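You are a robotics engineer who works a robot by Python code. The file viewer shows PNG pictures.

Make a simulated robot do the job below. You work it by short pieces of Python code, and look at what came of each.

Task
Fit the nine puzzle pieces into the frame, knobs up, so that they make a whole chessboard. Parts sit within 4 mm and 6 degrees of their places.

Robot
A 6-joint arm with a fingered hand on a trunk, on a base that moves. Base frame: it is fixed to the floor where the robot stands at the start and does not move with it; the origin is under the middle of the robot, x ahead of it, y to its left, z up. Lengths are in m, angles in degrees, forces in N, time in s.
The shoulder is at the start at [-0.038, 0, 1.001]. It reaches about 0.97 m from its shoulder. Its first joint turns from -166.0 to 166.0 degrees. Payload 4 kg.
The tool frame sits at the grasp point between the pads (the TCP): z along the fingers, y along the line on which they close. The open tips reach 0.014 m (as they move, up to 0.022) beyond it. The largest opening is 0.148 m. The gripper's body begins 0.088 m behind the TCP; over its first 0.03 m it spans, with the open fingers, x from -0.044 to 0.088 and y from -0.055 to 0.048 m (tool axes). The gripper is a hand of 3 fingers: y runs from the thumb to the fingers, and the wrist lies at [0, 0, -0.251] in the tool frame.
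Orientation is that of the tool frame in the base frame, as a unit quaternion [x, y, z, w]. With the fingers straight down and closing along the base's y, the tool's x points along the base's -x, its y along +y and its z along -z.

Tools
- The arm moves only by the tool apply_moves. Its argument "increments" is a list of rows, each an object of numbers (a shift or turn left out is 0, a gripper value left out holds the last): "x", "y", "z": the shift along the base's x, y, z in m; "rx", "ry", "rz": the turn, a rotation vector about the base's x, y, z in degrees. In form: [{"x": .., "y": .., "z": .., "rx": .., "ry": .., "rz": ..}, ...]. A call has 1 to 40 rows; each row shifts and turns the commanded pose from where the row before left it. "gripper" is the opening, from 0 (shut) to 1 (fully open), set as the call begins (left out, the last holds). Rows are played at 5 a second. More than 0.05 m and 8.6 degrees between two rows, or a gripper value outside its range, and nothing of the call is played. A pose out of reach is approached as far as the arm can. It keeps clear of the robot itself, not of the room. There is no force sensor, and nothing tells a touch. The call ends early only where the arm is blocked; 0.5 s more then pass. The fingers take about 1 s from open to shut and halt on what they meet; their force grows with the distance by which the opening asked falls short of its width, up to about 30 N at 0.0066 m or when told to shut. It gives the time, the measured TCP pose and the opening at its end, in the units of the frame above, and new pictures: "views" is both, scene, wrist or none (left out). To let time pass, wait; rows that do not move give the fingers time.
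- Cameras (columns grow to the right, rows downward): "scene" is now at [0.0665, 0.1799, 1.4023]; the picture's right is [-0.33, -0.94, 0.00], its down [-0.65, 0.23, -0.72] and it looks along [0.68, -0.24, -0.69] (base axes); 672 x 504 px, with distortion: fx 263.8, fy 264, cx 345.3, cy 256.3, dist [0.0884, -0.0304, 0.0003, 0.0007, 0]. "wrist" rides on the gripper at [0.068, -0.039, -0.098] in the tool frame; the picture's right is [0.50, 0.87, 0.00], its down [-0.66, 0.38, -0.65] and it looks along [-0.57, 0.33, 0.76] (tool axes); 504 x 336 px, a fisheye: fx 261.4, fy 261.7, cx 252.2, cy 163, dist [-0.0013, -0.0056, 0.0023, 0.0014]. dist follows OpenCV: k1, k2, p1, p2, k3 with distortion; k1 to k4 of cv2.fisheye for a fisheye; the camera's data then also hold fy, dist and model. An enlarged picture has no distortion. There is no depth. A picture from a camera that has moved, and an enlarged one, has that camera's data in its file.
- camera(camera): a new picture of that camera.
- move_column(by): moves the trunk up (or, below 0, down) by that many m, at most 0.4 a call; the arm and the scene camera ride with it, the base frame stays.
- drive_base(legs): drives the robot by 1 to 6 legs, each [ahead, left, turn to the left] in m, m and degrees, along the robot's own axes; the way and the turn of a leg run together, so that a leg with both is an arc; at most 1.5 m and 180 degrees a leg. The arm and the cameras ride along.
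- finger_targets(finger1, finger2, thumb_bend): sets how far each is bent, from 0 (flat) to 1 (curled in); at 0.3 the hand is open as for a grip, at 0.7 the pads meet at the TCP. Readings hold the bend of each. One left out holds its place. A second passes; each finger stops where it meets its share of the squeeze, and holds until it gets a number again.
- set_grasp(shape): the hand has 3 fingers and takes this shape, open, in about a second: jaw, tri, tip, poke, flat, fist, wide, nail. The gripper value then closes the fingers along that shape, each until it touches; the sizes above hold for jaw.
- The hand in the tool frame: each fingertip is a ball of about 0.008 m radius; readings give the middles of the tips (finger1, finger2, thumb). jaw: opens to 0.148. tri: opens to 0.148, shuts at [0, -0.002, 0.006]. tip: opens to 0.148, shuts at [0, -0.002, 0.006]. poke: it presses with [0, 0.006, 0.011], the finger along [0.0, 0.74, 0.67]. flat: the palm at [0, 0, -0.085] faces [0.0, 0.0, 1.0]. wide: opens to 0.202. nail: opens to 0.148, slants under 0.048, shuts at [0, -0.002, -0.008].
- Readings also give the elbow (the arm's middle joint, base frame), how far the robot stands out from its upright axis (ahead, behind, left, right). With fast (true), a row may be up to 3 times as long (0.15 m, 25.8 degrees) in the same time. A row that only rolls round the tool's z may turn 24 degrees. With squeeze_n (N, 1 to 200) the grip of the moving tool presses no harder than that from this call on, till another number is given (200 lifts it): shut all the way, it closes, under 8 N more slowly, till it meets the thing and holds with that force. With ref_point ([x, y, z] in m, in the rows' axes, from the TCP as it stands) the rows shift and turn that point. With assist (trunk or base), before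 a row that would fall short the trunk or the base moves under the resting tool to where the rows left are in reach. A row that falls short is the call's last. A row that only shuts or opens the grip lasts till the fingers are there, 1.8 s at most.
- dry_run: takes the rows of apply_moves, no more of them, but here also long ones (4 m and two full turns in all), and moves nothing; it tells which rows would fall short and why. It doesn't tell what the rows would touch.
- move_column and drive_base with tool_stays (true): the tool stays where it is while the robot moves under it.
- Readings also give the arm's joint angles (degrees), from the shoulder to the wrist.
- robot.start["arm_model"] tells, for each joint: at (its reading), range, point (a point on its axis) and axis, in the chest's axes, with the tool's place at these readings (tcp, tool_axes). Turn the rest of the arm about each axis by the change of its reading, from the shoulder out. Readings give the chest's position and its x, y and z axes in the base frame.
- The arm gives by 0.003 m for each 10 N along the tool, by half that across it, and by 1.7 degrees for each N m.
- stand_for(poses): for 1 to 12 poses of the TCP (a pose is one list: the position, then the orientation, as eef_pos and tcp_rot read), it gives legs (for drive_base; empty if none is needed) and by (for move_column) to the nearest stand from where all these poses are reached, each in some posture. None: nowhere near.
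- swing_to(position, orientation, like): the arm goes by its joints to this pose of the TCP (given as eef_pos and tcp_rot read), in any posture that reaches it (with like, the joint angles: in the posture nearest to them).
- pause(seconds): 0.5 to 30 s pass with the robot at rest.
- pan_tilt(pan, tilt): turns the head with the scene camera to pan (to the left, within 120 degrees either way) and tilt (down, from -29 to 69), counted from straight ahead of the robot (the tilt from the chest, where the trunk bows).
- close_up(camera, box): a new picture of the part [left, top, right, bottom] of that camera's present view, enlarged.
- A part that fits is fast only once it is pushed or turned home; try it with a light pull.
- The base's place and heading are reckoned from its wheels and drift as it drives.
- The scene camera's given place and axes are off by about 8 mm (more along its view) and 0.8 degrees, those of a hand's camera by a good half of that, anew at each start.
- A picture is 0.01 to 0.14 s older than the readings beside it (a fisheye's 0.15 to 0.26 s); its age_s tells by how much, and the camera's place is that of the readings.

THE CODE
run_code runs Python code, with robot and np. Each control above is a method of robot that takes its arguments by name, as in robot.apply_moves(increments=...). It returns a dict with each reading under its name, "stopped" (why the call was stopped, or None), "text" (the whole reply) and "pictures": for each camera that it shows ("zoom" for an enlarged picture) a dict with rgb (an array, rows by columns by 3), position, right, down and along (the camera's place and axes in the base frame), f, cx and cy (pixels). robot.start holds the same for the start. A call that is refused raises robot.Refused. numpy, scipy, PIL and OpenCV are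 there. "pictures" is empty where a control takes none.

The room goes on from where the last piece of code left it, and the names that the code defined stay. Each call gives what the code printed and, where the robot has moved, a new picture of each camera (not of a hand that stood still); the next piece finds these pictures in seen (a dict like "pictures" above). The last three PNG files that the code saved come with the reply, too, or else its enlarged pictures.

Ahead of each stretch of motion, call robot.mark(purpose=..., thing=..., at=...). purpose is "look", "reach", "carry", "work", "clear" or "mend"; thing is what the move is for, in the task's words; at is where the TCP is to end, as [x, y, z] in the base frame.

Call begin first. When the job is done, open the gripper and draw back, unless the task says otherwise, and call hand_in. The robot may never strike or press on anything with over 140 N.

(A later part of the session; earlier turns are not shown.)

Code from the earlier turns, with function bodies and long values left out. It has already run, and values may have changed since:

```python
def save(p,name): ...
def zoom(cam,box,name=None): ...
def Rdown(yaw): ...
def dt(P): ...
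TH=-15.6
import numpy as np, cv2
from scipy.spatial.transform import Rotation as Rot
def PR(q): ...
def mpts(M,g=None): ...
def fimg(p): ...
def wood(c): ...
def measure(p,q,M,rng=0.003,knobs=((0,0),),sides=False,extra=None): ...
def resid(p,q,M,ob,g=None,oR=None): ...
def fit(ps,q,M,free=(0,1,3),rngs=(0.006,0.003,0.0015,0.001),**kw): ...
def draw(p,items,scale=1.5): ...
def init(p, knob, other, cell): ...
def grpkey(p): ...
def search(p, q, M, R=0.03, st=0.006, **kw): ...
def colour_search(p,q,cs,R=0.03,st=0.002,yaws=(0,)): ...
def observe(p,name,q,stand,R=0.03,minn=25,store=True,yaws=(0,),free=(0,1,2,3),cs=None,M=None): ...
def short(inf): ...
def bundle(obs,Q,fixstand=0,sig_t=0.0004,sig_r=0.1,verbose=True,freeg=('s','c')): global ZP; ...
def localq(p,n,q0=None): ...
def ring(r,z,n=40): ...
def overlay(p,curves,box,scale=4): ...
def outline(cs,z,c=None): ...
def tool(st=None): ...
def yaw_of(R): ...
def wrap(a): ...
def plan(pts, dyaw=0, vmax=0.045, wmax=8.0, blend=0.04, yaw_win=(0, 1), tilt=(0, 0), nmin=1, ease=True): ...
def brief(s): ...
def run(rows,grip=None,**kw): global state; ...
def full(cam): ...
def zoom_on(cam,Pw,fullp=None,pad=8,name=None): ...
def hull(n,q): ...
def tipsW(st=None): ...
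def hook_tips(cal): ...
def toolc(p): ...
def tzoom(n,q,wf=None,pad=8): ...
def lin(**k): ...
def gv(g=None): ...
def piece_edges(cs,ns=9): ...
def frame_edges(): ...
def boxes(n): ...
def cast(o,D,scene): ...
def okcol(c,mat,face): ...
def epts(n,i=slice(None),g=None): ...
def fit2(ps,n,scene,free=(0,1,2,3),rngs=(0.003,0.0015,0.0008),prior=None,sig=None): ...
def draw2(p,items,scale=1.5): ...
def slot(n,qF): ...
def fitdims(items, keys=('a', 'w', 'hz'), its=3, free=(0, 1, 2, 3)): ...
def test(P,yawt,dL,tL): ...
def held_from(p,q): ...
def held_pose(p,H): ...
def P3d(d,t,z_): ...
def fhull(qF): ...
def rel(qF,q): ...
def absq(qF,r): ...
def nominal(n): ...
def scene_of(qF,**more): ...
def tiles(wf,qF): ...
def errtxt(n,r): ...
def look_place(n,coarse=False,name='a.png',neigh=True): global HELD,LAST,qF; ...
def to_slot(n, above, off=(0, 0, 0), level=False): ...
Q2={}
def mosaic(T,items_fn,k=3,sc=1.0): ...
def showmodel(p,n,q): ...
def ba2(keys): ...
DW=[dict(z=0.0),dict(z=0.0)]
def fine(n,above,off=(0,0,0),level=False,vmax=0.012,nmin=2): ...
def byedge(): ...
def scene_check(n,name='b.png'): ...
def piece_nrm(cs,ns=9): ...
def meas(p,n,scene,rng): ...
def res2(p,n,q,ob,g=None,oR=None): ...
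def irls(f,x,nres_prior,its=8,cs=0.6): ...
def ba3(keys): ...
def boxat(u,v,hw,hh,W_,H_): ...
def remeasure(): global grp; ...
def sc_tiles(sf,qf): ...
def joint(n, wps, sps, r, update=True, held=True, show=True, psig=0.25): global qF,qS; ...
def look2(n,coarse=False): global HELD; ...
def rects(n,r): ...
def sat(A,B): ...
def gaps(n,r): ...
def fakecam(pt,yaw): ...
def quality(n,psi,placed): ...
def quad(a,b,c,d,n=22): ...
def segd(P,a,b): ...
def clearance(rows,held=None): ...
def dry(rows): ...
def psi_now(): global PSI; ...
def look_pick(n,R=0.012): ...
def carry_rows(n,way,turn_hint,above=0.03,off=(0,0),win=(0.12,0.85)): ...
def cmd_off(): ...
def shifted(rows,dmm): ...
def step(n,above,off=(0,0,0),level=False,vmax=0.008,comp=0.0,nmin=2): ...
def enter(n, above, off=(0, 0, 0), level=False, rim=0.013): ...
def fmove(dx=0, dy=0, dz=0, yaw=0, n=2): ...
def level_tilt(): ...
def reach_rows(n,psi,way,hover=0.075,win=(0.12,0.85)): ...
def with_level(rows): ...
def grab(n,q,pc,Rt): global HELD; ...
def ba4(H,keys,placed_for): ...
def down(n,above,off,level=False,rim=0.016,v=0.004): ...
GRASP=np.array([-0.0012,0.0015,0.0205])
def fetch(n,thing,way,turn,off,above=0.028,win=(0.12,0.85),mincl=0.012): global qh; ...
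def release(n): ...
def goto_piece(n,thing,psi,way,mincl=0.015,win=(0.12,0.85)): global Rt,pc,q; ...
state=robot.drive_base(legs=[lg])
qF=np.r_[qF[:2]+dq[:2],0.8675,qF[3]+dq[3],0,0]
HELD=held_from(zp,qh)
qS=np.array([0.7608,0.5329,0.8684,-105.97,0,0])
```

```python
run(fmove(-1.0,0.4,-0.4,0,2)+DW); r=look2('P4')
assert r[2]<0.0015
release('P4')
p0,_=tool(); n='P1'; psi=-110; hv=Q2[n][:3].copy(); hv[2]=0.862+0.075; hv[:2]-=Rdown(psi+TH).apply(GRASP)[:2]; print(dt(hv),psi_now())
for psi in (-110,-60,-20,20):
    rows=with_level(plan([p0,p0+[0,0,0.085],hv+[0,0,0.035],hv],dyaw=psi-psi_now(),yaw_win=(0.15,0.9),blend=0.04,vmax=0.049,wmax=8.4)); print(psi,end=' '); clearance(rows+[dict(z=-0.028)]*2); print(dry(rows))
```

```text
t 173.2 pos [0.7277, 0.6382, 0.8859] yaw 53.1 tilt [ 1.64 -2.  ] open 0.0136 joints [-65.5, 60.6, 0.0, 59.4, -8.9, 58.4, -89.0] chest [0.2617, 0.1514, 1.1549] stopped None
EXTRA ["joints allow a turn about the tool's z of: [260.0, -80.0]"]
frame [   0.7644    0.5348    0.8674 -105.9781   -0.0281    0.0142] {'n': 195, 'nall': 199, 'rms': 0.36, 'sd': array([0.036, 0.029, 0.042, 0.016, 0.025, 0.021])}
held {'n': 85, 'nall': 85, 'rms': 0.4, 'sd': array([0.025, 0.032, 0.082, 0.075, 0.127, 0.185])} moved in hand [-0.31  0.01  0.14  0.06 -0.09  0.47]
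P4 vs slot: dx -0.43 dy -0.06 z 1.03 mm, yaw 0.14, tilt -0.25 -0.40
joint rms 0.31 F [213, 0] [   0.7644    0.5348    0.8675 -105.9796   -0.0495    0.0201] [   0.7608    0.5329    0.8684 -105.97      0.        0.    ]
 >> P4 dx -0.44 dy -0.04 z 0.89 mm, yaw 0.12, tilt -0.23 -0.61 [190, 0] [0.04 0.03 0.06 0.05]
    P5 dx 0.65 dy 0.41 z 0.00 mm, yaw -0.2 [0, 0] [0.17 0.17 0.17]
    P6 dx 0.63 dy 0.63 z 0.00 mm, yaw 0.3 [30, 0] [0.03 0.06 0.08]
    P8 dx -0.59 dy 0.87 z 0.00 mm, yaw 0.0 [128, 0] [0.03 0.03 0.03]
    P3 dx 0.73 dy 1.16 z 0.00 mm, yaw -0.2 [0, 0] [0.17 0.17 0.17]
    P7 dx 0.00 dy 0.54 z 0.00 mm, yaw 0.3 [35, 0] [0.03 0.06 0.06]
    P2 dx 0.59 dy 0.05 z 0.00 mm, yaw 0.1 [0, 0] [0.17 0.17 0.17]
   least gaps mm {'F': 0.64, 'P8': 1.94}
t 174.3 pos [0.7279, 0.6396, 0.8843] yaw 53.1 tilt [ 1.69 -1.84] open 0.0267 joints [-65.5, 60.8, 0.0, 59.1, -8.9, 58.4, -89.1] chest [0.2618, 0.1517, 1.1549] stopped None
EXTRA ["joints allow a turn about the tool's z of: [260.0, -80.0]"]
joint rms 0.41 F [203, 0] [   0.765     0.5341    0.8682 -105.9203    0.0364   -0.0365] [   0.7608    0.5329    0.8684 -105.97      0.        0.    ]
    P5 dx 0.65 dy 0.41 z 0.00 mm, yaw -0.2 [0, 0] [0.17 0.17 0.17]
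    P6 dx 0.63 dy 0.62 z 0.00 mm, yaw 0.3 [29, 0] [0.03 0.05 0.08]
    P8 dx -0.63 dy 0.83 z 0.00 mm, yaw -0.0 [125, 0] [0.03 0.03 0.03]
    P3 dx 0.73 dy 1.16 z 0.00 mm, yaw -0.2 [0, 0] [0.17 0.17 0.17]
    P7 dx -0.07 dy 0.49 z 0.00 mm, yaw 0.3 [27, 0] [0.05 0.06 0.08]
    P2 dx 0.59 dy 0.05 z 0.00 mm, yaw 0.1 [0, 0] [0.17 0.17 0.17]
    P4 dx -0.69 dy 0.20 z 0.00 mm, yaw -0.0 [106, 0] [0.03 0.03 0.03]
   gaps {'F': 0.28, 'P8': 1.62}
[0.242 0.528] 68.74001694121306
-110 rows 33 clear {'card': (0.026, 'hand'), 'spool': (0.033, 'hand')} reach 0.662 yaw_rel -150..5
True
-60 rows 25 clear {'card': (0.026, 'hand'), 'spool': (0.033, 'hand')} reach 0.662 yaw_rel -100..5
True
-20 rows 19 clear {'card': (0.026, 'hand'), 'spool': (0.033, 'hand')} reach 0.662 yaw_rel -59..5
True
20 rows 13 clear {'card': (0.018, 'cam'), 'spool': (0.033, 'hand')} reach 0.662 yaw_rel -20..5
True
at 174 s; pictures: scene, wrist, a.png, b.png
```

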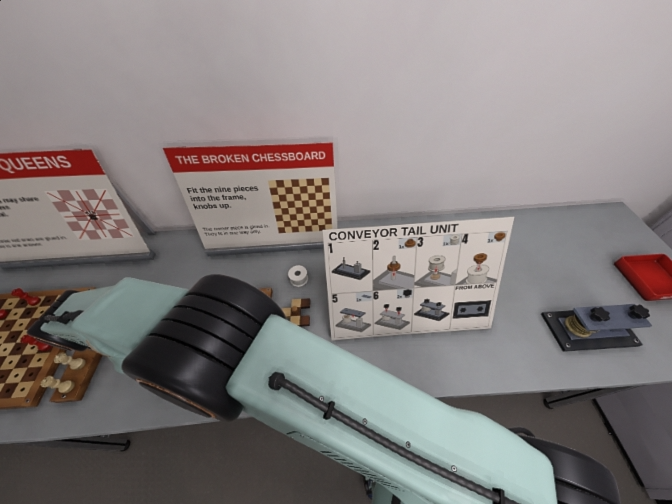

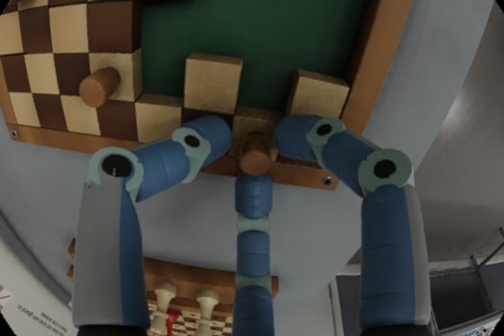

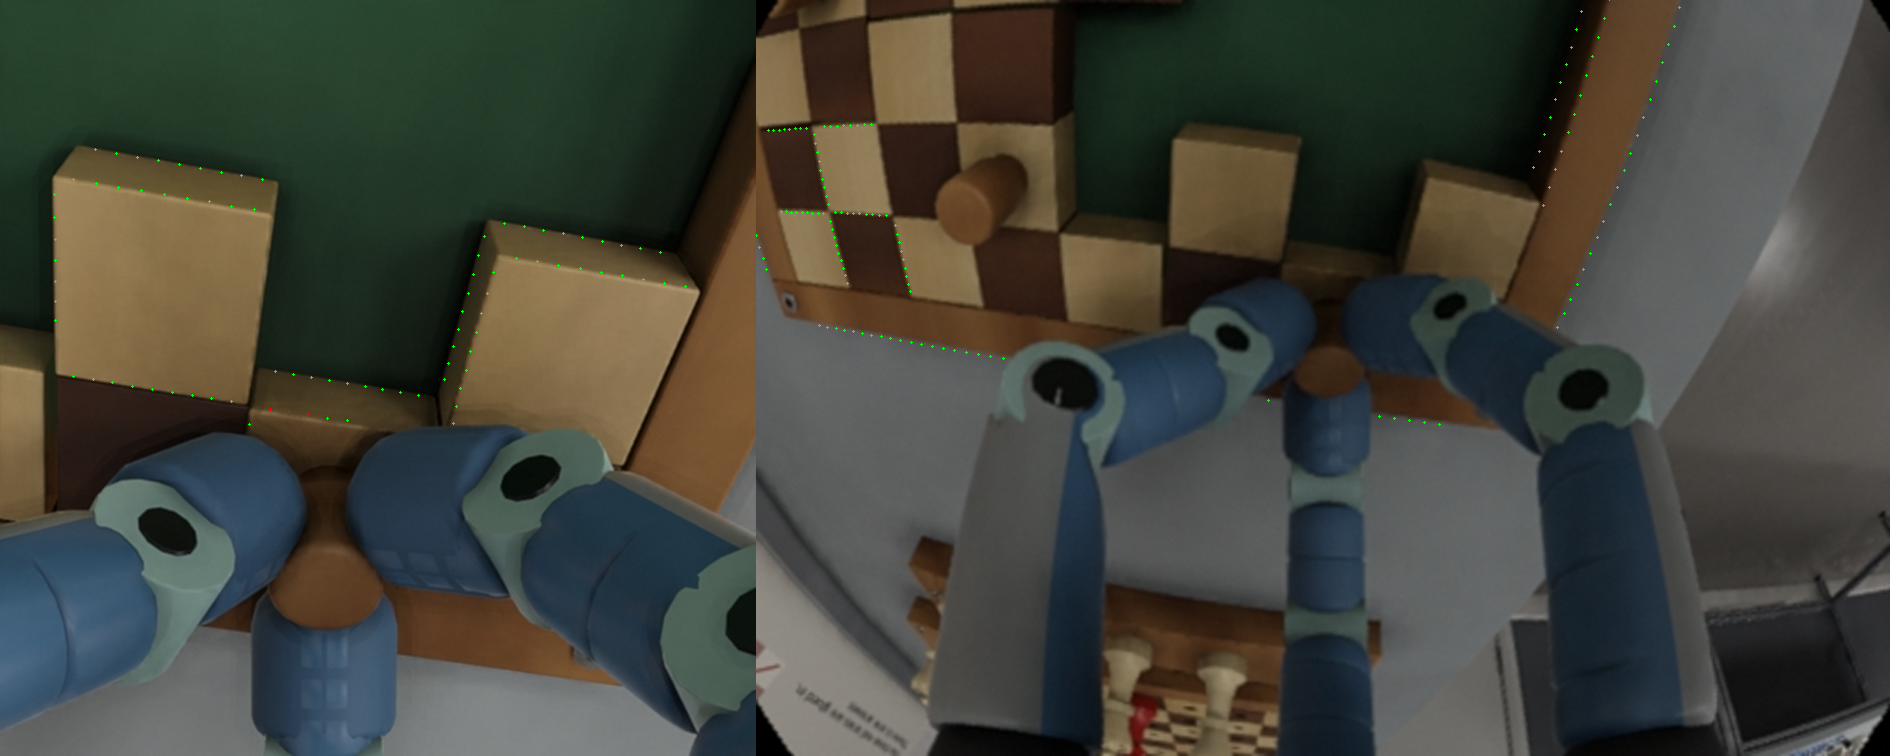

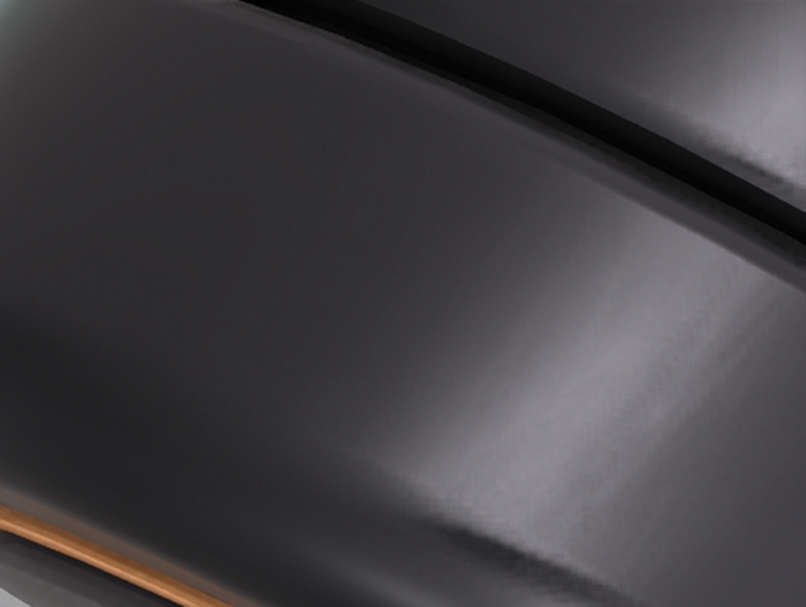

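```python
import subprocess
print(subprocess.run("ls -la /workdir/runs/start0/*.py; grep -n -A28 'def plan' /workdir/runs/start0/lib*.py | head -80; grep -n -A32 'def clearance' /workdir/runs/start0/lib*.py | head -80; grep -n -A22 'def look2' /workdir/runs/start0/lib*.py | head -60",shell=True,capture_output=True,text=True).stdout)
p=full('scene'); save(p,'a.png'); w=full('wrist'); save(w,'b.png')
print(Q2['P1'],Q2['P9'],psi_now(),state['joint angles'],tool()[0])
```

```text
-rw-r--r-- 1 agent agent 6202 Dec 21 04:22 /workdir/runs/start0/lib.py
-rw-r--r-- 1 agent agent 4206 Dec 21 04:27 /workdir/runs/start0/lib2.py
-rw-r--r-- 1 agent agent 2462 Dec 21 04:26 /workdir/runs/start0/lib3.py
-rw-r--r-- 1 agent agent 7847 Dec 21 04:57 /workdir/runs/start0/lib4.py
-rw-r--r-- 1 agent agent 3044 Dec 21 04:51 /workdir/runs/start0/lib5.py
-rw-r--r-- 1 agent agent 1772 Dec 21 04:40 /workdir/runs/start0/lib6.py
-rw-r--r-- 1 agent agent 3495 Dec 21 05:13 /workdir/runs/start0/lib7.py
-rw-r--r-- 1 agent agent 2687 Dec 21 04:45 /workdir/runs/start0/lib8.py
/workdir/runs/start0/lib3.py:3:def plan(pts,dyaw=0,vmax=0.045,wmax=8.0,blend=0.04,yaw_win=(0,1),tilt=(0,0),nmin=1,ease=True):
/workdir/runs/start0/lib3.py-4-    # pts: way points (first = here); corners rounded; eased rows
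/workdir/runs/start0/lib3.py-5-    pts=[np.array(p,float) for p in pts]; P=[pts[0]]
/workdir/runs/start0/lib3.py-6-    for i in range(1,len(pts)-1):
/workdir/runs/start0/lib3.py-7-        a,b,c=pts[i-1:i+2]; la=np.linalg.norm(b-a); lc=np.linalg.norm(c-b); k=min(blend,la/2,lc/2)
/workdir/runs/start0/lib3.py-8-        p0=b+(a-b)/la*k; p2=b+(c-b)/lc*k
/workdir/runs/start0/lib3.py-9-        P+=[(1-t)**2*p0+2*t*(1-t)*b+t*t*p2 for t in np.linspace(0,1,12)]
/workdir/runs/start0/lib3.py-10-    P.append(pts[-1]); P=np.array(P); L=np.r_[0,np.cumsum(np.linalg.norm(np.diff(P,axis=0),axis=1))]+np.arange(len(P))*1e-9
/workdir/runs/start0/lib3.py-11-    for n in range(nmin,200):
/workdir/runs/start0/lib3.py-12-        w=np.ones(n)
/workdir/runs/start0/lib3.py-13-        if ease and n>=3:
/workdir/runs/start0/lib3.py-14-            w[0]=w[-1]=0.45
/workdir/runs/start0/lib3.py-15-            if n>=6: w[0]=0.35; w[-1]=0.25; w[1]=0.75; w[-2]=0.6
/workdir/runs/start0/lib3.py-16-        u=np.r_[0,np.cumsum(w)]/w.sum()
/workdir/runs/start0/lib3.py-17-        X=np.c_[[np.interp(u*L[-1],L,P[:,k]) for k in range(3)]].T
/workdir/runs/start0/lib3.py-18-        f=np.clip((u-yaw_win[0])/(yaw_win[1]-yaw_win[0]),0,1); dX=np.diff(X,axis=0); df=np.diff(f)
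/workdir/runs/start0/lib3.py-19-        if np.linalg.norm(dX,axis=1).max()<=vmax and np.abs(df*dyaw).max()<=wmax: break
/workdir/runs/start0/lib3.py-20-    return [dict(x=float(d[0]),y=float(d[1]),z=float(d[2]),rx=float(tilt[0]*k),ry=float(tilt[1]*k),rz=float(dyaw*k)) for d,k in zip(dX,df)]
/workdir/runs/start0/lib3.py-21-def brief(s):
/workdir/runs/start0/lib3.py-22-    print('t',s['time'],'pos',s['eef_pos'],'yaw %.1f'%yaw_of(Rot.from_quat(s['tcp_rot'])),'tilt',(np.degrees(Rot.from_quat(s['tcp_rot']).as_matrix()[:2,2])).round(2),'open',s['opening'],'joints',s['joint angles'],'chest',s['chest position'],'stopped',s['stopped'])
/workdir/runs/start0/lib3.py-23-def run(rows,grip=None,**kw):
/workdir/runs/start0/lib3.py-24-    global state
/workdir/runs/start0/lib3.py-25-    rows=[dict(r) for r in rows]
/workdir/runs/start0/lib3.py-26-    if grip is not None: kw['gripper']=float(grip)
/workdir/runs/start0/lib3.py-27-    assert len(rows)<=40,len(rows)
/workdir/runs/start0/lib3.py-28-    state=robot.apply_moves(increments=rows,**kw); brief(state)
/workdir/runs/start0/lib3.py-29-    extra=[l for l in state['text'].split('\n') if l.split(':')[0] not in ('time','eef_pos','tcp_rot','opening','shape','bend','fingertips','joint angles','elbow','trunk travel left (down, up)','robot x, y, heading','stands out','chest position','chest axes','head pan, tilt')]
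/workdir/runs/start0/lib3.py-30-    if extra: print('EXTRA',extra)
/workdir/runs/start0/lib3.py-31-    return state
/workdir/runs/start0/lib8.py:13:def clearance(rows,held=None):
/workdir/runs/start0/lib8.py-14-    p,R=tool(); yaw=yaw_of(R); ch=np.array(state['chest position']); sh=ch+0.03*np.array(state['chest axes'][0]); out={}; reach=0; rel_=[]
/workdir/runs/start0/lib8.py-15-    if held: hp=Rdown(yaw).inv().apply(hull(held,held_pose(full('wrist'),HELD))-p)
/workdir/runs/start0/lib8.py-16-    for r in rows:
/workdir/runs/start0/lib8.py-17-        for k in range(2):
/workdir/runs/start0/lib8.py-18-            p=p+np.array([r.get('x',0),r.get('y',0),r.get('z',0)])/2; yaw+=r.get('rz',0)/2; Rt=Rdown(yaw); w=p+[0,0,0.251]
/workdir/runs/start0/lib8.py-19-            v=w-sh; L=np.linalg.norm(v); reach=max(reach,L); a=np.arccos(np.clip((L*L+0.3763**2-0.3476**2)/(2*L*0.3763),-1,1))+np.arcsin(v[2]/L); h=v[:2]/np.linalg.norm(v[:2])
/workdir/runs/start0/lib8.py-20-            el=sh+0.3763*np.r_[h*np.cos(a),np.sin(a)]; rel_.append(yaw-np.degrees(np.arctan2(h[1],h[0])))
/workdir/runs/start0/lib8.py-21-            caps=dict(tips=(p+[0,0,0.012],p+[0,0,0.02],0.035),hand=(p+[0,0,0.06],p+[0,0,0.12],0.06),wrist=(p+[0,0,0.15],w,0.055),cam=(p+Rt.apply([0.068,-0.039,-0.105]),p+Rt.apply([0.07,-0.04,-0.125]),0.027),fore=(w,el+[0,0,0.02],0.065),upper=(sh,el,0.08))
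/workdir/runs/start0/lib8.py-22-            for on,P in OBST.items():
/workdir/runs/start0/lib8.py-23-                ds={cn:segd(P,a_,b_)-rr for cn,(a_,b_,rr) in caps.items()}
/workdir/runs/start0/lib8.py-24-                if held: H=p+Rt.apply(hp)-[0,0,0.008]; ds['piece']=np.linalg.norm(P[:,None]-H[None,::2],axis=2).min()-0.008
/workdir/runs/start0/lib8.py-25-                cn=min(ds,key=ds.get)
/workdir/runs/start0/lib8.py-26-                if on not in out or ds[cn]<out[on][0]: out[on]=(round(float(ds[cn]),3),cn)
/workdir/runs/start0/lib8.py-27-    print('rows',len(rows),'clear',{k:v for k,v in out.items() if v[0]<0.08},'reach %.3f'%reach,'yaw_rel %.0f..%.0f'%(min(rel_),max(rel_)))
/workdir/runs/start0/lib8.py-28-    return min(v[0] for v in out.values())
/workdir/runs/start0/lib8.py-29-def dry(rows):
/workdir/runs/start0/lib8.py-30-    t=robot.dry_run(increments=rows[:40])['text']; ok=t.startswith('every row'); 
/workdir/runs/start0/lib8.py-31-    if not ok: print(t)
/workdir/runs/start0/lib8.py-32-    return ok
/workdir/runs/start0/lib7.py:46:def look2(n,coarse=False):
/workdir/runs/start0/lib7.py-47-    global HELD
/workdir/runs/start0/lib7.py-48-    r=look_place(n,coarse=coarse,neigh=False)
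/workdir/runs/start0/lib7.py-49-    sf=full('scene'); sps=sc_tiles(sf,qS)+[zoom_on('scene',hull(n,absq(qS,r)),sf,pad=6)]
/workdir/runs/start0/lib7.py-50-    r,L=joint(n,LAST['T']+[LAST['zp']],sps,r)
/workdir/runs/start0/lib7.py-51-    LAST['r']=r; LAST['q']=absq(qF,r); LAST['sps']=sps; LAST['L']=L; HELD=held_from(LAST['zp'],LAST['q'])
/workdir/runs/start0/lib7.py-52-    p=sps[-1]; Image.fromarray(draw2(p,[(m,absq(qS,r) if m==n else scene_of(qS)[m],ob) for pp,m,ob,c in L if pp is p],1.2)).save('b.png')
/workdir/runs/start0/lib7.py-53-    print('   least gaps mm',gaps(n,r))
/workdir/runs/start0/lib7.py-54-    return r
/workdir/runs/start0/lib7.py-55-def rects(n,r):
/workdir/runs/start0/lib7.py-56-    return [W(r,[[b[0],b[1],0],[b[3],b[1],0],[b[3],b[4],0],[b[0],b[4],0]])[:,:2] for b in boxes(n) if b[6] in(1,2,3)]
/workdir/runs/start0/lib7.py-57-def sat(A,B):
/workdir/runs/start0/lib7.py-58-    best=-9
/workdir/runs/start0/lib7.py-59-    for P in(A,B):
/workdir/runs/start0/lib7.py-60-        for k in(0,1):
/workdir/runs/start0/lib7.py-61-            e=P[k+1]-P[k]; e=e/np.linalg.norm(e); a=A@e; b=B@e; best=max(best,a.min()-b.max(),b.min()-a.max())
/workdir/runs/start0/lib7.py-62-    return best
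/workdir/runs/start0/lib7.py-63-def gaps(n,r):
/workdir/runs/start0/lib7.py-64-    rm=r.copy(); rm[:2]=W(r,[0,0,-G['h']])[0][:2]; rm[4:]=0; A=rects(n,rm); out={}
/workdir/runs/start0/lib7.py-65-    for m,q in [('F',np.zeros(6))]+[(m,q) for m,q in PLACED.items() if m!=n]:
/workdir/runs/start0/lib7.py-66-        g=min(sat(a,b) for a in A for b in rects(m,q))
/workdir/runs/start0/lib7.py-67-        if g<0.004: out[m]=round(float(g*1e3),2)
/workdir/runs/start0/lib7.py-68-    return out

[   0.7489    0.3376    0.8608 -107.5406    0.        0.    ] [  0.9191   0.0543   0.8602 -84.3694   0.       0.    ] 68.74001694121306 [-65.5, 60.8, 0.0, 59.1, -8.9, 58.4, -89.1] [0.7279 0.6396 0.8843]
at 174 s; pictures: a.png, b.png
```

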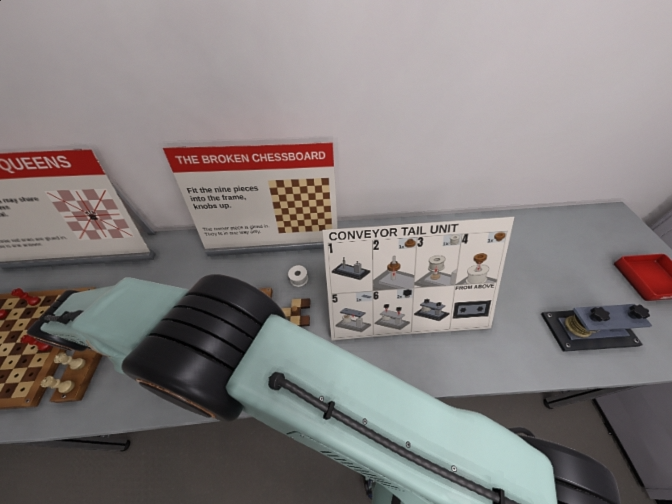

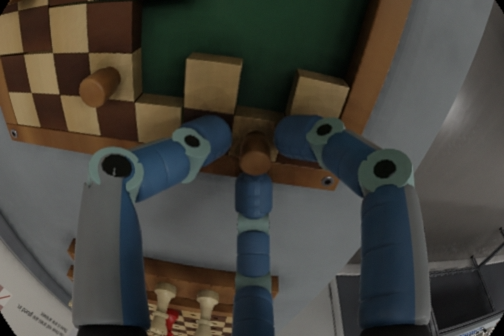

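```python
psi=-70
p0,_=tool(); hv=Q2['P1'][:3].copy(); hv[2]=0.937; hv[:2]-=Rdown(psi+TH).apply(GRASP)[:2]
rows=with_level(plan([p0,p0+[0,0,0.085],hv+[0,0,0.035],hv],dyaw=psi-psi_now(),yaw_win=(0.15,0.9),blend=0.04,vmax=0.049,wmax=8.4))
cl=clearance(rows); ok=dry(rows); print(cl,ok,len(rows)); print([ (round(r['x'],3),round(r['y'],3),round(r['z'],3),round(r['rx'],1),round(r['ry'],1),round(r['rz'],1)) for r in rows[:8]])
assert ok and cl>0.015
robot.mark(purpose='reach',thing='puzzle piece',at=[float(x) for x in Q2['P1'][:3]+[0,0,0.02]])
run(rows+DW); q,pc,Rt=look_pick('P1')
sps=sc_tiles(full('scene'),qS); joint(None,[],sps,None,update=False); save(zoom_on('scene',fhull(qS),pad=2),'b.png')
```

```text
rows 25 clear {'card': (0.025, 'hand'), 'spool': (0.064, 'tips')} reach 0.662 yaw_rel -109..5
0.025 True 25
[(0.0, 0.0, 0.006, 0.0, 0.0, -0.0), (0.0, 0.0, 0.013, 0.0, 0.0, -0.0), (0.0, 0.0, 0.017, 0.6, 0.6, -0.0), (0.0, -0.001, 0.017, 0.6, 0.6, -0.0), (0.0, -0.006, 0.016, 0.6, 0.6, -5.3), (0.001, -0.013, 0.011, 0.0, 0.0, -8.1), (0.001, -0.017, 0.004, 0.0, 0.0, -8.1), (0.001, -0.017, 0.0, 0.0, 0.0, -8.1)]
t 179.8 pos [0.7474, 0.3373, 0.9385] yaw -85.4 tilt [0.06 0.41] open 0.0262 joints [-39.3, 31.3, 0.0, 105.4, -5.1, 38.8, 22.3] chest [0.2618, 0.1517, 1.1549] stopped None
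EXTRA ["joints allow a turn about the tool's z of: [150.0, -190.0]"]
P1 at [   0.7501    0.3344    0.8622 -107.7617    0.        0.    ] was [   0.7489    0.3376    0.8608 -107.5406    0.        0.    ] 0.96 {'n': 149, 'nall': 158, 'rms': 0.42, 'sd': array([0.033, 0.05 , 0.107, 0.035])} tool [0.746  0.3371 0.9391]
joint rms 0.25 F [0, 328] [   0.765     0.5341    0.8682 -105.9203    0.        0.    ] [   0.7608    0.5328    0.8685 -105.9229    0.072     0.1089]
    P5 dx 0.57 dy 0.33 z 0.00 mm, yaw -0.2 [0, 30] [0.07 0.08 0.12]
    P6 dx 0.67 dy 0.38 z 0.00 mm, yaw 0.1 [0, 76] [0.03 0.03 0.04]
    P8 dx -0.64 dy 0.63 z 0.00 mm, yaw -0.1 [0, 207] [0.03 0.02 0.04]
    P3 dx 0.60 dy 1.06 z 0.00 mm, yaw -0.1 [0, 119] [0.04 0.03 0.05]
    P7 dx -0.20 dy 0.24 z 0.00 mm, yaw 0.5 [0, 342] [0.03 0.02 0.03]
    P2 dx 0.34 dy -0.02 z 0.00 mm, yaw 0.2 [0, 120] [0.04 0.03 0.04]
    P4 dx -0.84 dy 0.11 z 0.00 mm, yaw 0.1 [0, 127] [0.03 0.03 0.04]
at 180 s; pictures: scene, wrist, a.png, b.png
```

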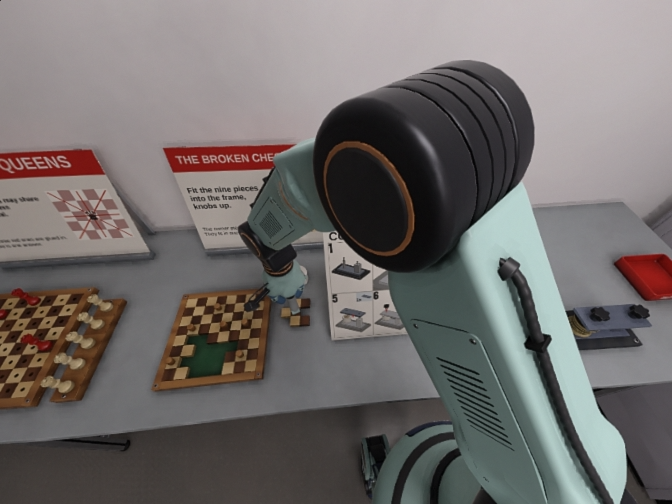

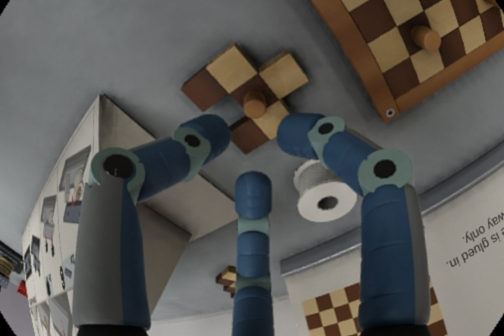

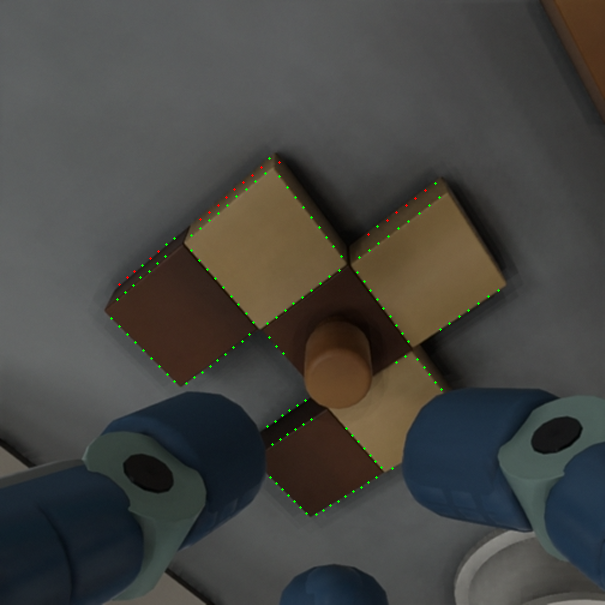

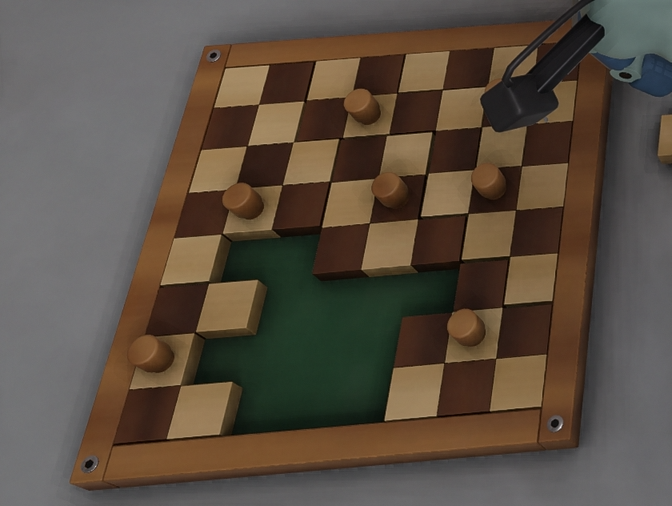

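```python
n='P1'
qh=grab(n,q,pc,Rt)
wf=full('wrist'); qh=held_pose(wf,HELD); pc,Rt=toolc(wf); r=nominal(n); r[:2]+=(-0.0002,0.0002); r[2]=0.028; sl=absq(np.r_[qF[:4],0,0],r)
dy=182+wrap(sl[3]-qh[3]-182); tg=sl[:3]-Rot.from_euler('z',dy,degrees=True).apply(qh[:3]-pc); print('turn',dy,'psi at end',psi_now()+dy,tg,pc)
top=max(pc[2]+0.085,tg[2]+0.055)
rows=plan([pc,np.r_[pc[:2],top],np.r_[tg[:2],top],tg],dyaw=dy,yaw_win=(0.14,0.92),blend=0.04,vmax=0.049,wmax=8.4)
cl=clearance(rows,n); ok=dry(rows); print(cl,ok,len(rows))
assert ok and cl>0.012 and len(rows)<=38
robot.mark(purpose='carry',thing='puzzle piece',at=[float(x) for x in tg-[0,0,0.028]])
run(rows+DW); print(cmd_off()); r=look2(n,coarse=True)
```

```text
down by [ 0.0025 -0.0018 -0.0564]
t 181.1 pos [0.7515, 0.3366, 0.8825] yaw -85.4 tilt [0.14 0.49] open 0.0262 joints [-38.7, 37.9, 0.0, 105.1, -5.8, 32.5, 22.6] chest [0.2617, 0.1517, 1.1549] stopped None
EXTRA ["joints allow a turn about the tool's z of: [150.0, -190.0]"]
before closing [-0.0016  0.0007  0.0206] 116 0.57
t 182.4 pos [0.7515, 0.3365, 0.8826] yaw -85.4 tilt [0.14 0.49] open 0.0096 joints [-38.7, 37.9, 0.0, 105.1, -5.8, 32.5, 22.6] chest [0.2617, 0.1517, 1.1548] stopped None
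EXTRA ["joints allow a turn about the tool's z of: [150.0, -190.0]"]
[[0.0112, 0.0064, 0.0061], [-0.0098, 0.0063, 0.0052], [0.0005, -0.0119, 0.0045]]
held [   0.7508    0.3351    0.8623 -104.7748    0.0867   -0.1316] {'n': 96, 'nall': 99, 'rms': 0.57, 'sd': array([0.042, 0.048, 0.086, 0.079, 0.121, 0.119])} in tool [-0.0022  0.0013  0.0203]
turn 178.85447509838173 psi at end 109.0738003256996 [0.7399 0.5805 0.9165] [0.7493 0.337  0.8826]
rows 30 clear {'card': (0.024, 'hand'), 'spool': (0.028, 'piece')} reach 0.630 yaw_rel -108..49
0.024 True 30
t 188.9 pos [0.7403, 0.5787, 0.9169] yaw -266.6 tilt [-0.08  0.08] open 0.0096 joints [-60.4, 51.3, 0.0, 72.1, -6.0, 53.9, -135.7] chest [0.2618, 0.1517, 1.1549] stopped None
EXTRA ["joints allow a turn about the tool's z of: [300.0, -30.0]"]
[ 0.2  0.  -0.4]
frame [   0.7621    0.5336    0.8685 -105.8903   -0.0375    0.0521] {'n': 220, 'nall': 221, 'rms': 0.31, 'sd': array([0.026, 0.019, 0.011, 0.008, 0.012, 0.013])}
held {'n': 92, 'nall': 92, 'rms': 0.31, 'sd': array([0.023, 0.034, 0.083, 0.049, 0.134, 0.117])} moved in hand [-0.3  -0.18  1.28  0.97 -0.48 -0.78]
P1 vs slot: dx -0.32 dy 2.86 z 29.75 mm, yaw 0.74, tilt 0.25 1.13
joint rms 0.25 F [244, 112] [   0.7621    0.5336    0.8685 -105.8904   -0.0495    0.071 ] [   0.7613    0.5335    0.8674 -105.863     0.0734   -0.0087]
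 >> P1 dx -0.33 dy 2.77 z 29.53 mm, yaw 0.79, tilt 0.49 0.84 [197, 81] [0.04 0.03 0.04 0.04]
    P5 dx 0.65 dy 0.41 z 0.00 mm, yaw -0.2 [0, 0] [0.17 0.17 0.17]
    P6 dx 0.74 dy 0.57 z 0.00 mm, yaw 0.2 [21, 0] [0.06 0.06 0.12]
    P8 dx -0.61 dy 0.69 z 0.00 mm, yaw 0.0 [131, 1] [0.03 0.02 0.02]
    P3 dx 0.64 dy 0.93 z 0.00 mm, yaw -0.2 [26, 0] [0.05 0.04 0.08]
    P7 dx -0.04 dy 0.25 z 0.00 mm, yaw 0.5 [128, 0] [0.03 0.03 0.03]
    P2 dx 0.59 dy -0.25 z 0.00 mm, yaw 0.2 [127, 12] [0.03 0.04 0.04]
    P4 dx -0.78 dy 0.19 z 0.00 mm, yaw 0.1 [0, 77] [0.06 0.07 0.09]
   least gaps mm {'P8': -1.33, 'P7': -2.29, 'P4': -1.4}
at 189 s; pictures: scene, wrist, c.png, a.png, b.png
```

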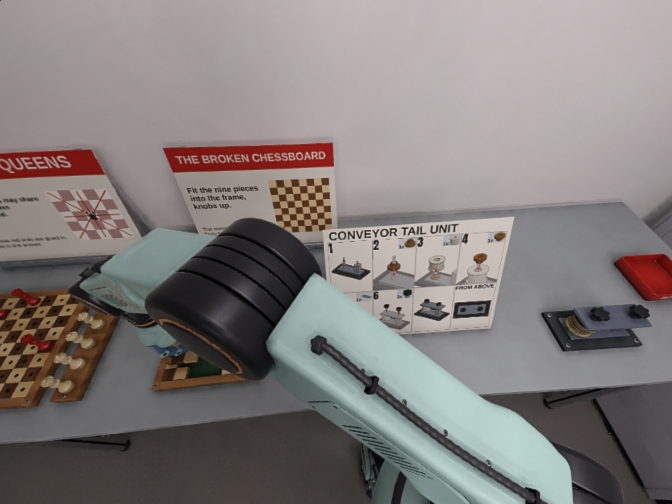

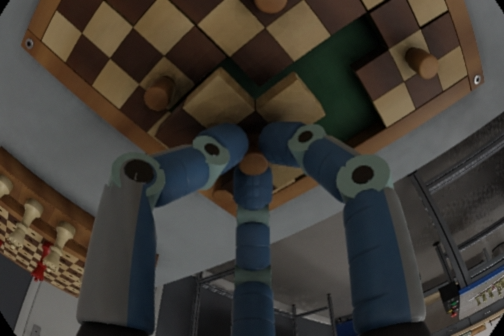

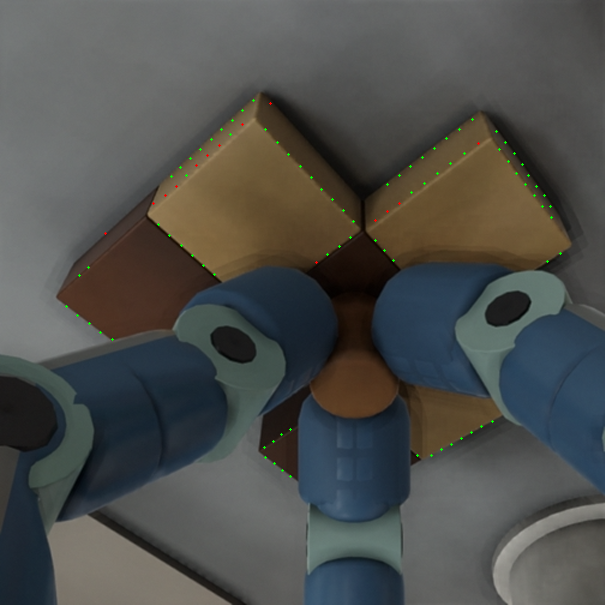

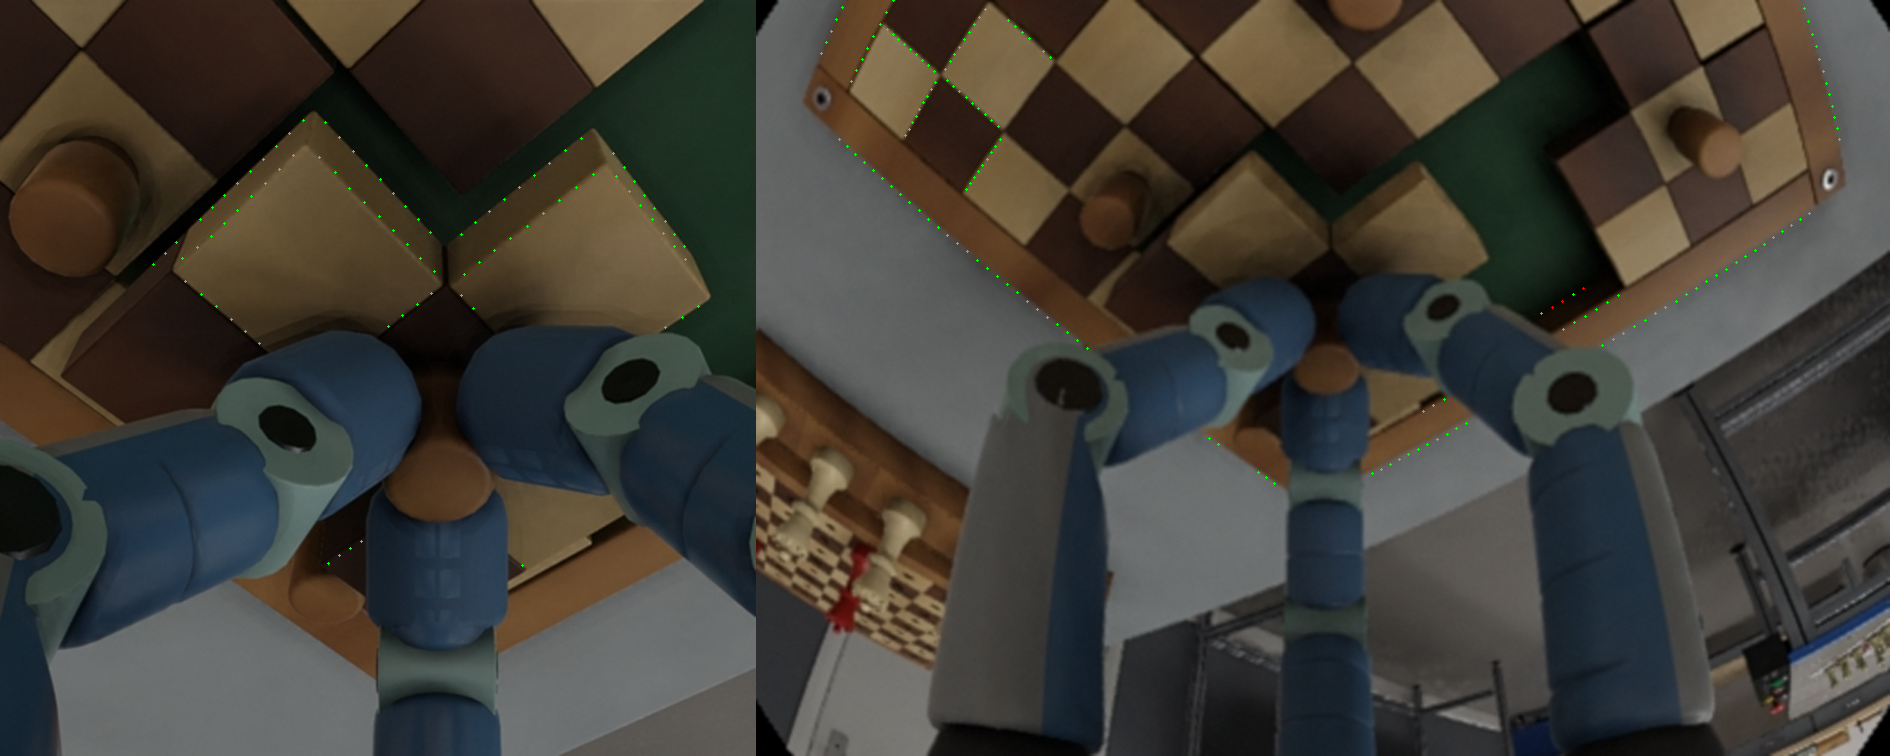

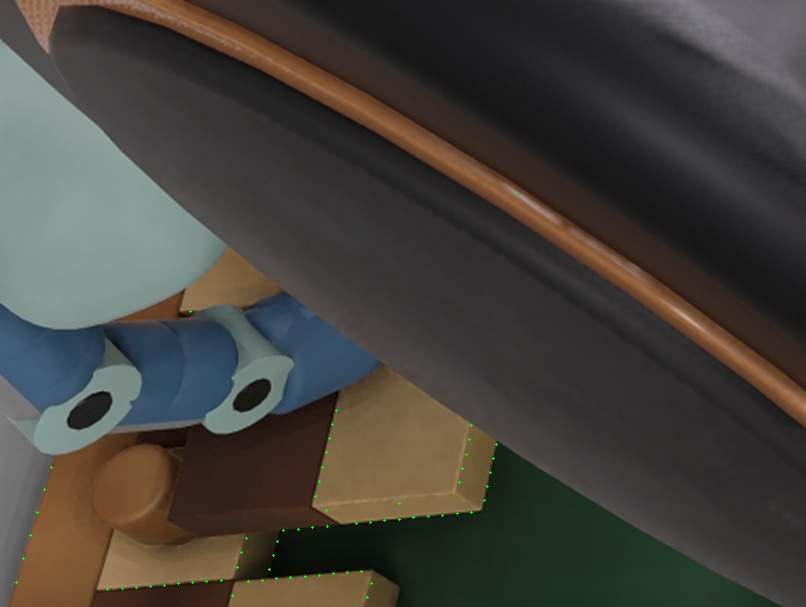

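```python
r=step('P1',0.0146,off=(-0.0002,0.0001,0.1),level=True,vmax=0.005)
```

```text
shift mm [ -2.41   0.81 -14.93] turn -0.69 [-0.68  0.7 ]
t 190.4 pos [0.7386, 0.5788, 0.9019] yaw -267.2 tilt [-0.38 -0.9 ] open 0.0096 joints [-60.6, 53.2, 0.0, 71.1, -6.5, 54.1, -134.7] chest [0.2618, 0.1516, 1.1549] stopped None
EXTRA ["joints allow a turn about the tool's z of: [300.0, -30.0]"]
frame [   0.7638    0.5341    0.8675 -105.919     0.0188    0.0687] {'n': 223, 'nall': 226, 'rms': 0.3, 'sd': array([0.022, 0.017, 0.01 , 0.007, 0.01 , 0.01 ])}
held {'n': 100, 'nall': 101, 'rms': 0.26, 'sd': array([0.017, 0.021, 0.044, 0.036, 0.079, 0.064])} moved in hand [ 0.02  0.07 -0.03  0.04  0.23 -0.03]
P1 vs slot: dx -0.08 dy 0.37 z 14.79 mm, yaw 0.31, tilt 0.12 -0.20
joint rms 0.27 F [247, 102] [   0.7638    0.5341    0.8675 -105.9191    0.0056    0.0708] [   0.7608    0.5324    0.8686 -106.0943    0.1255   -0.0331]
 >> P1 dx -0.03 dy 0.42 z 14.85 mm, yaw 0.31, tilt 0.22 -0.34 [223, 101] [0.03 0.02 0.03 0.03]
    P5 dx 0.65 dy 0.41 z 0.00 mm, yaw -0.2 [0, 0] [0.17 0.17 0.17]
    P6 dx 0.72 dy 0.58 z 0.00 mm, yaw 0.3 [20, 0] [0.05 0.05 0.1 ]
    P8 dx -0.60 dy 0.73 z 0.00 mm, yaw 0.1 [125, 0] [0.02 0.02 0.02]
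    P3 dx 0.62 dy 0.97 z 0.00 mm, yaw -0.1 [26, 0] [0.04 0.04 0.07]
    P7 dx -0.04 dy 0.30 z 0.00 mm, yaw 0.5 [126, 0] [0.03 0.03 0.02]
    P2 dx 0.57 dy -0.23 z 0.00 mm, yaw 0.3 [121, 3] [0.03 0.03 0.04]
    P4 dx -0.89 dy -0.25 z 0.00 mm, yaw 0.3 [9, 71] [0.06 0.07 0.09]
   least gaps mm {'P8': 0.95, 'P7': 0.41, 'P4': 0.57}
   cmd-meas before [ 0.2  0.  -0.4] after [-0.8  1.  -0.7] target [-0.2  0.1  0.1] 14.6
at 190 s; pictures: scene, wrist, a.png, b.png
```

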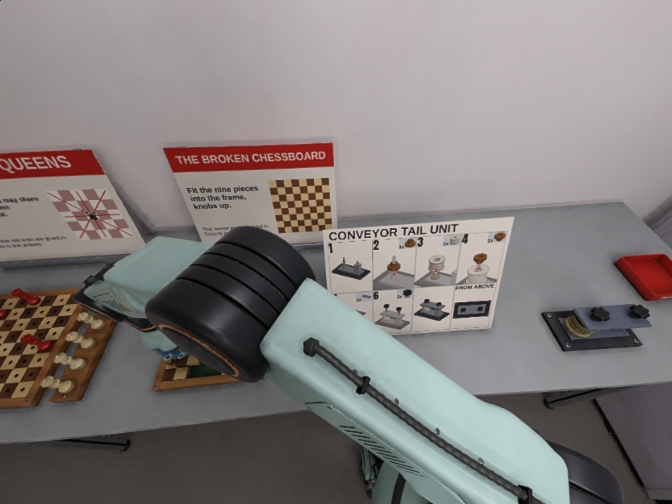

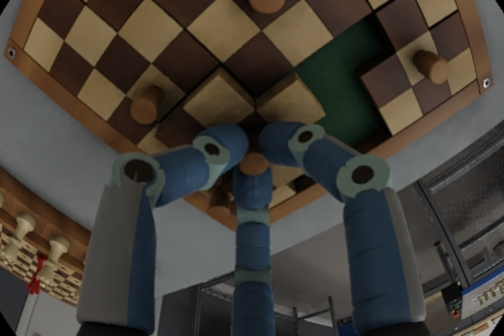

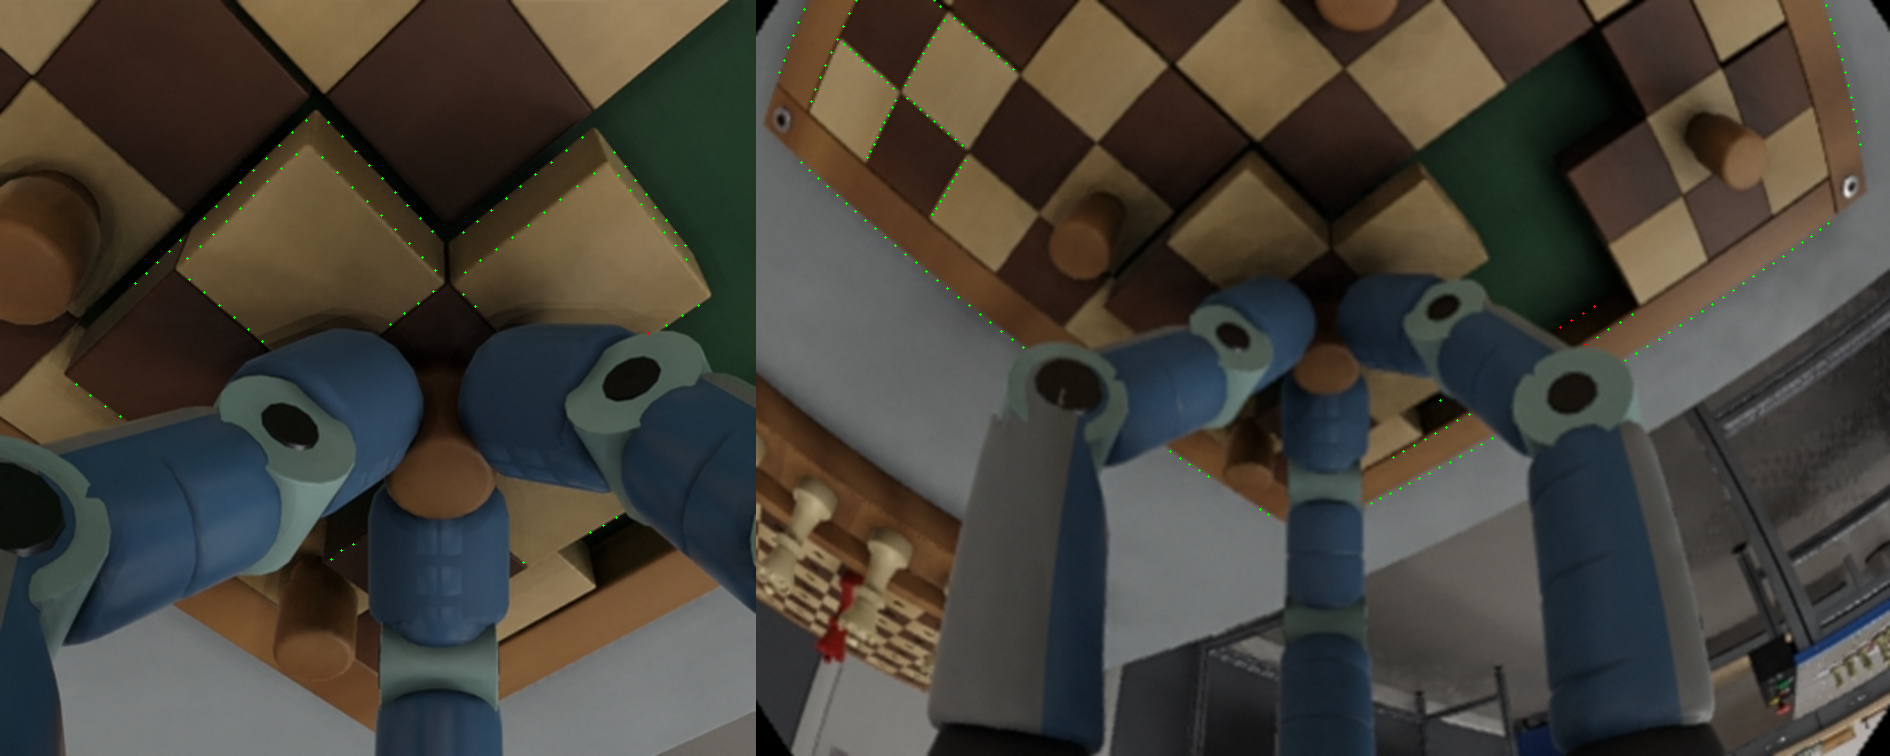

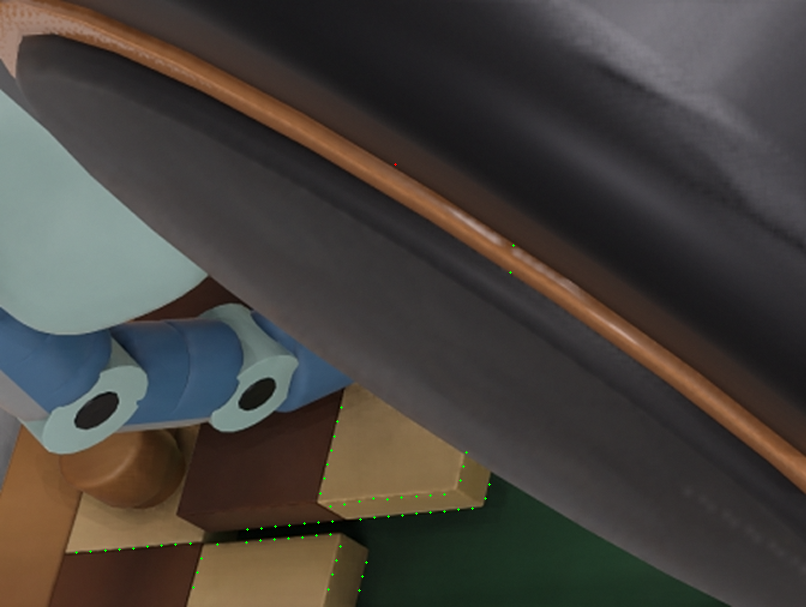

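```python
run(fmove(-0.1,-0.45,-0.8,-0.2)+DW); r=look2('P1'); print(cmd_off())
```

```text
t 191.3 pos [0.7371, 0.5798, 0.901] yaw -267.7 tilt [-0.63 -0.98] open 0.0096 joints [-60.6, 53.3, 0.0, 71.2, -6.5, 53.9, -134.1] chest [0.2618, 0.1517, 1.1549] stopped None
EXTRA ["joints allow a turn about the tool's z of: [300.0, -30.0]"]
frame [   0.7631    0.5342    0.8677 -105.957     0.0216    0.0485] {'n': 222, 'nall': 225, 'rms': 0.28, 'sd': array([0.022, 0.017, 0.009, 0.007, 0.01 , 0.01 ])}
held {'n': 99, 'nall': 100, 'rms': 0.35, 'sd': array([0.021, 0.026, 0.053, 0.046, 0.095, 0.078])} moved in hand [ 0.03  0.06 -0.05 -0.    0.1  -0.07]
P1 vs slot: dx 0.08 dy -0.31 z 13.34 mm, yaw -0.15, tilt 0.12 -0.29
joint rms 0.25 F [249, 101] [   0.7631    0.5343    0.8677 -105.9502    0.0147    0.0649] [   0.7612    0.5333    0.8679 -105.9409    0.0178   -0.013 ]
 >> P1 dx 0.10 dy -0.34 z 13.31 mm, yaw -0.13, tilt 0.23 -0.35 [220, 88] [0.03 0.02 0.03 0.03]
    P5 dx 0.65 dy 0.41 z 0.00 mm, yaw -0.2 [0, 0] [0.17 0.17 0.17]
    P6 dx 0.74 dy 0.56 z 0.00 mm, yaw 0.3 [17, 0] [0.05 0.05 0.1 ]
    P8 dx -0.59 dy 0.69 z 0.00 mm, yaw 0.1 [130, 1] [0.02 0.02 0.02]
    P3 dx 0.64 dy 0.90 z 0.00 mm, yaw -0.1 [25, 0] [0.04 0.04 0.07]
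    P7 dx -0.02 dy 0.25 z 0.00 mm, yaw 0.5 [128, 0] [0.03 0.03 0.02]
    P2 dx 0.53 dy -0.28 z 0.00 mm, yaw 0.3 [109, 3] [0.03 0.03 0.04]
    P4 dx -0.75 dy -0.13 z 0.00 mm, yaw 0.3 [10, 55] [0.07 0.08 0.13]
   least gaps mm {'P8': 1.36, 'P7': 0.74, 'P4': 0.66}
[ 0.8  0.  -0.1]
at 191 s; pictures: scene, wrist, a.png, b.png
```

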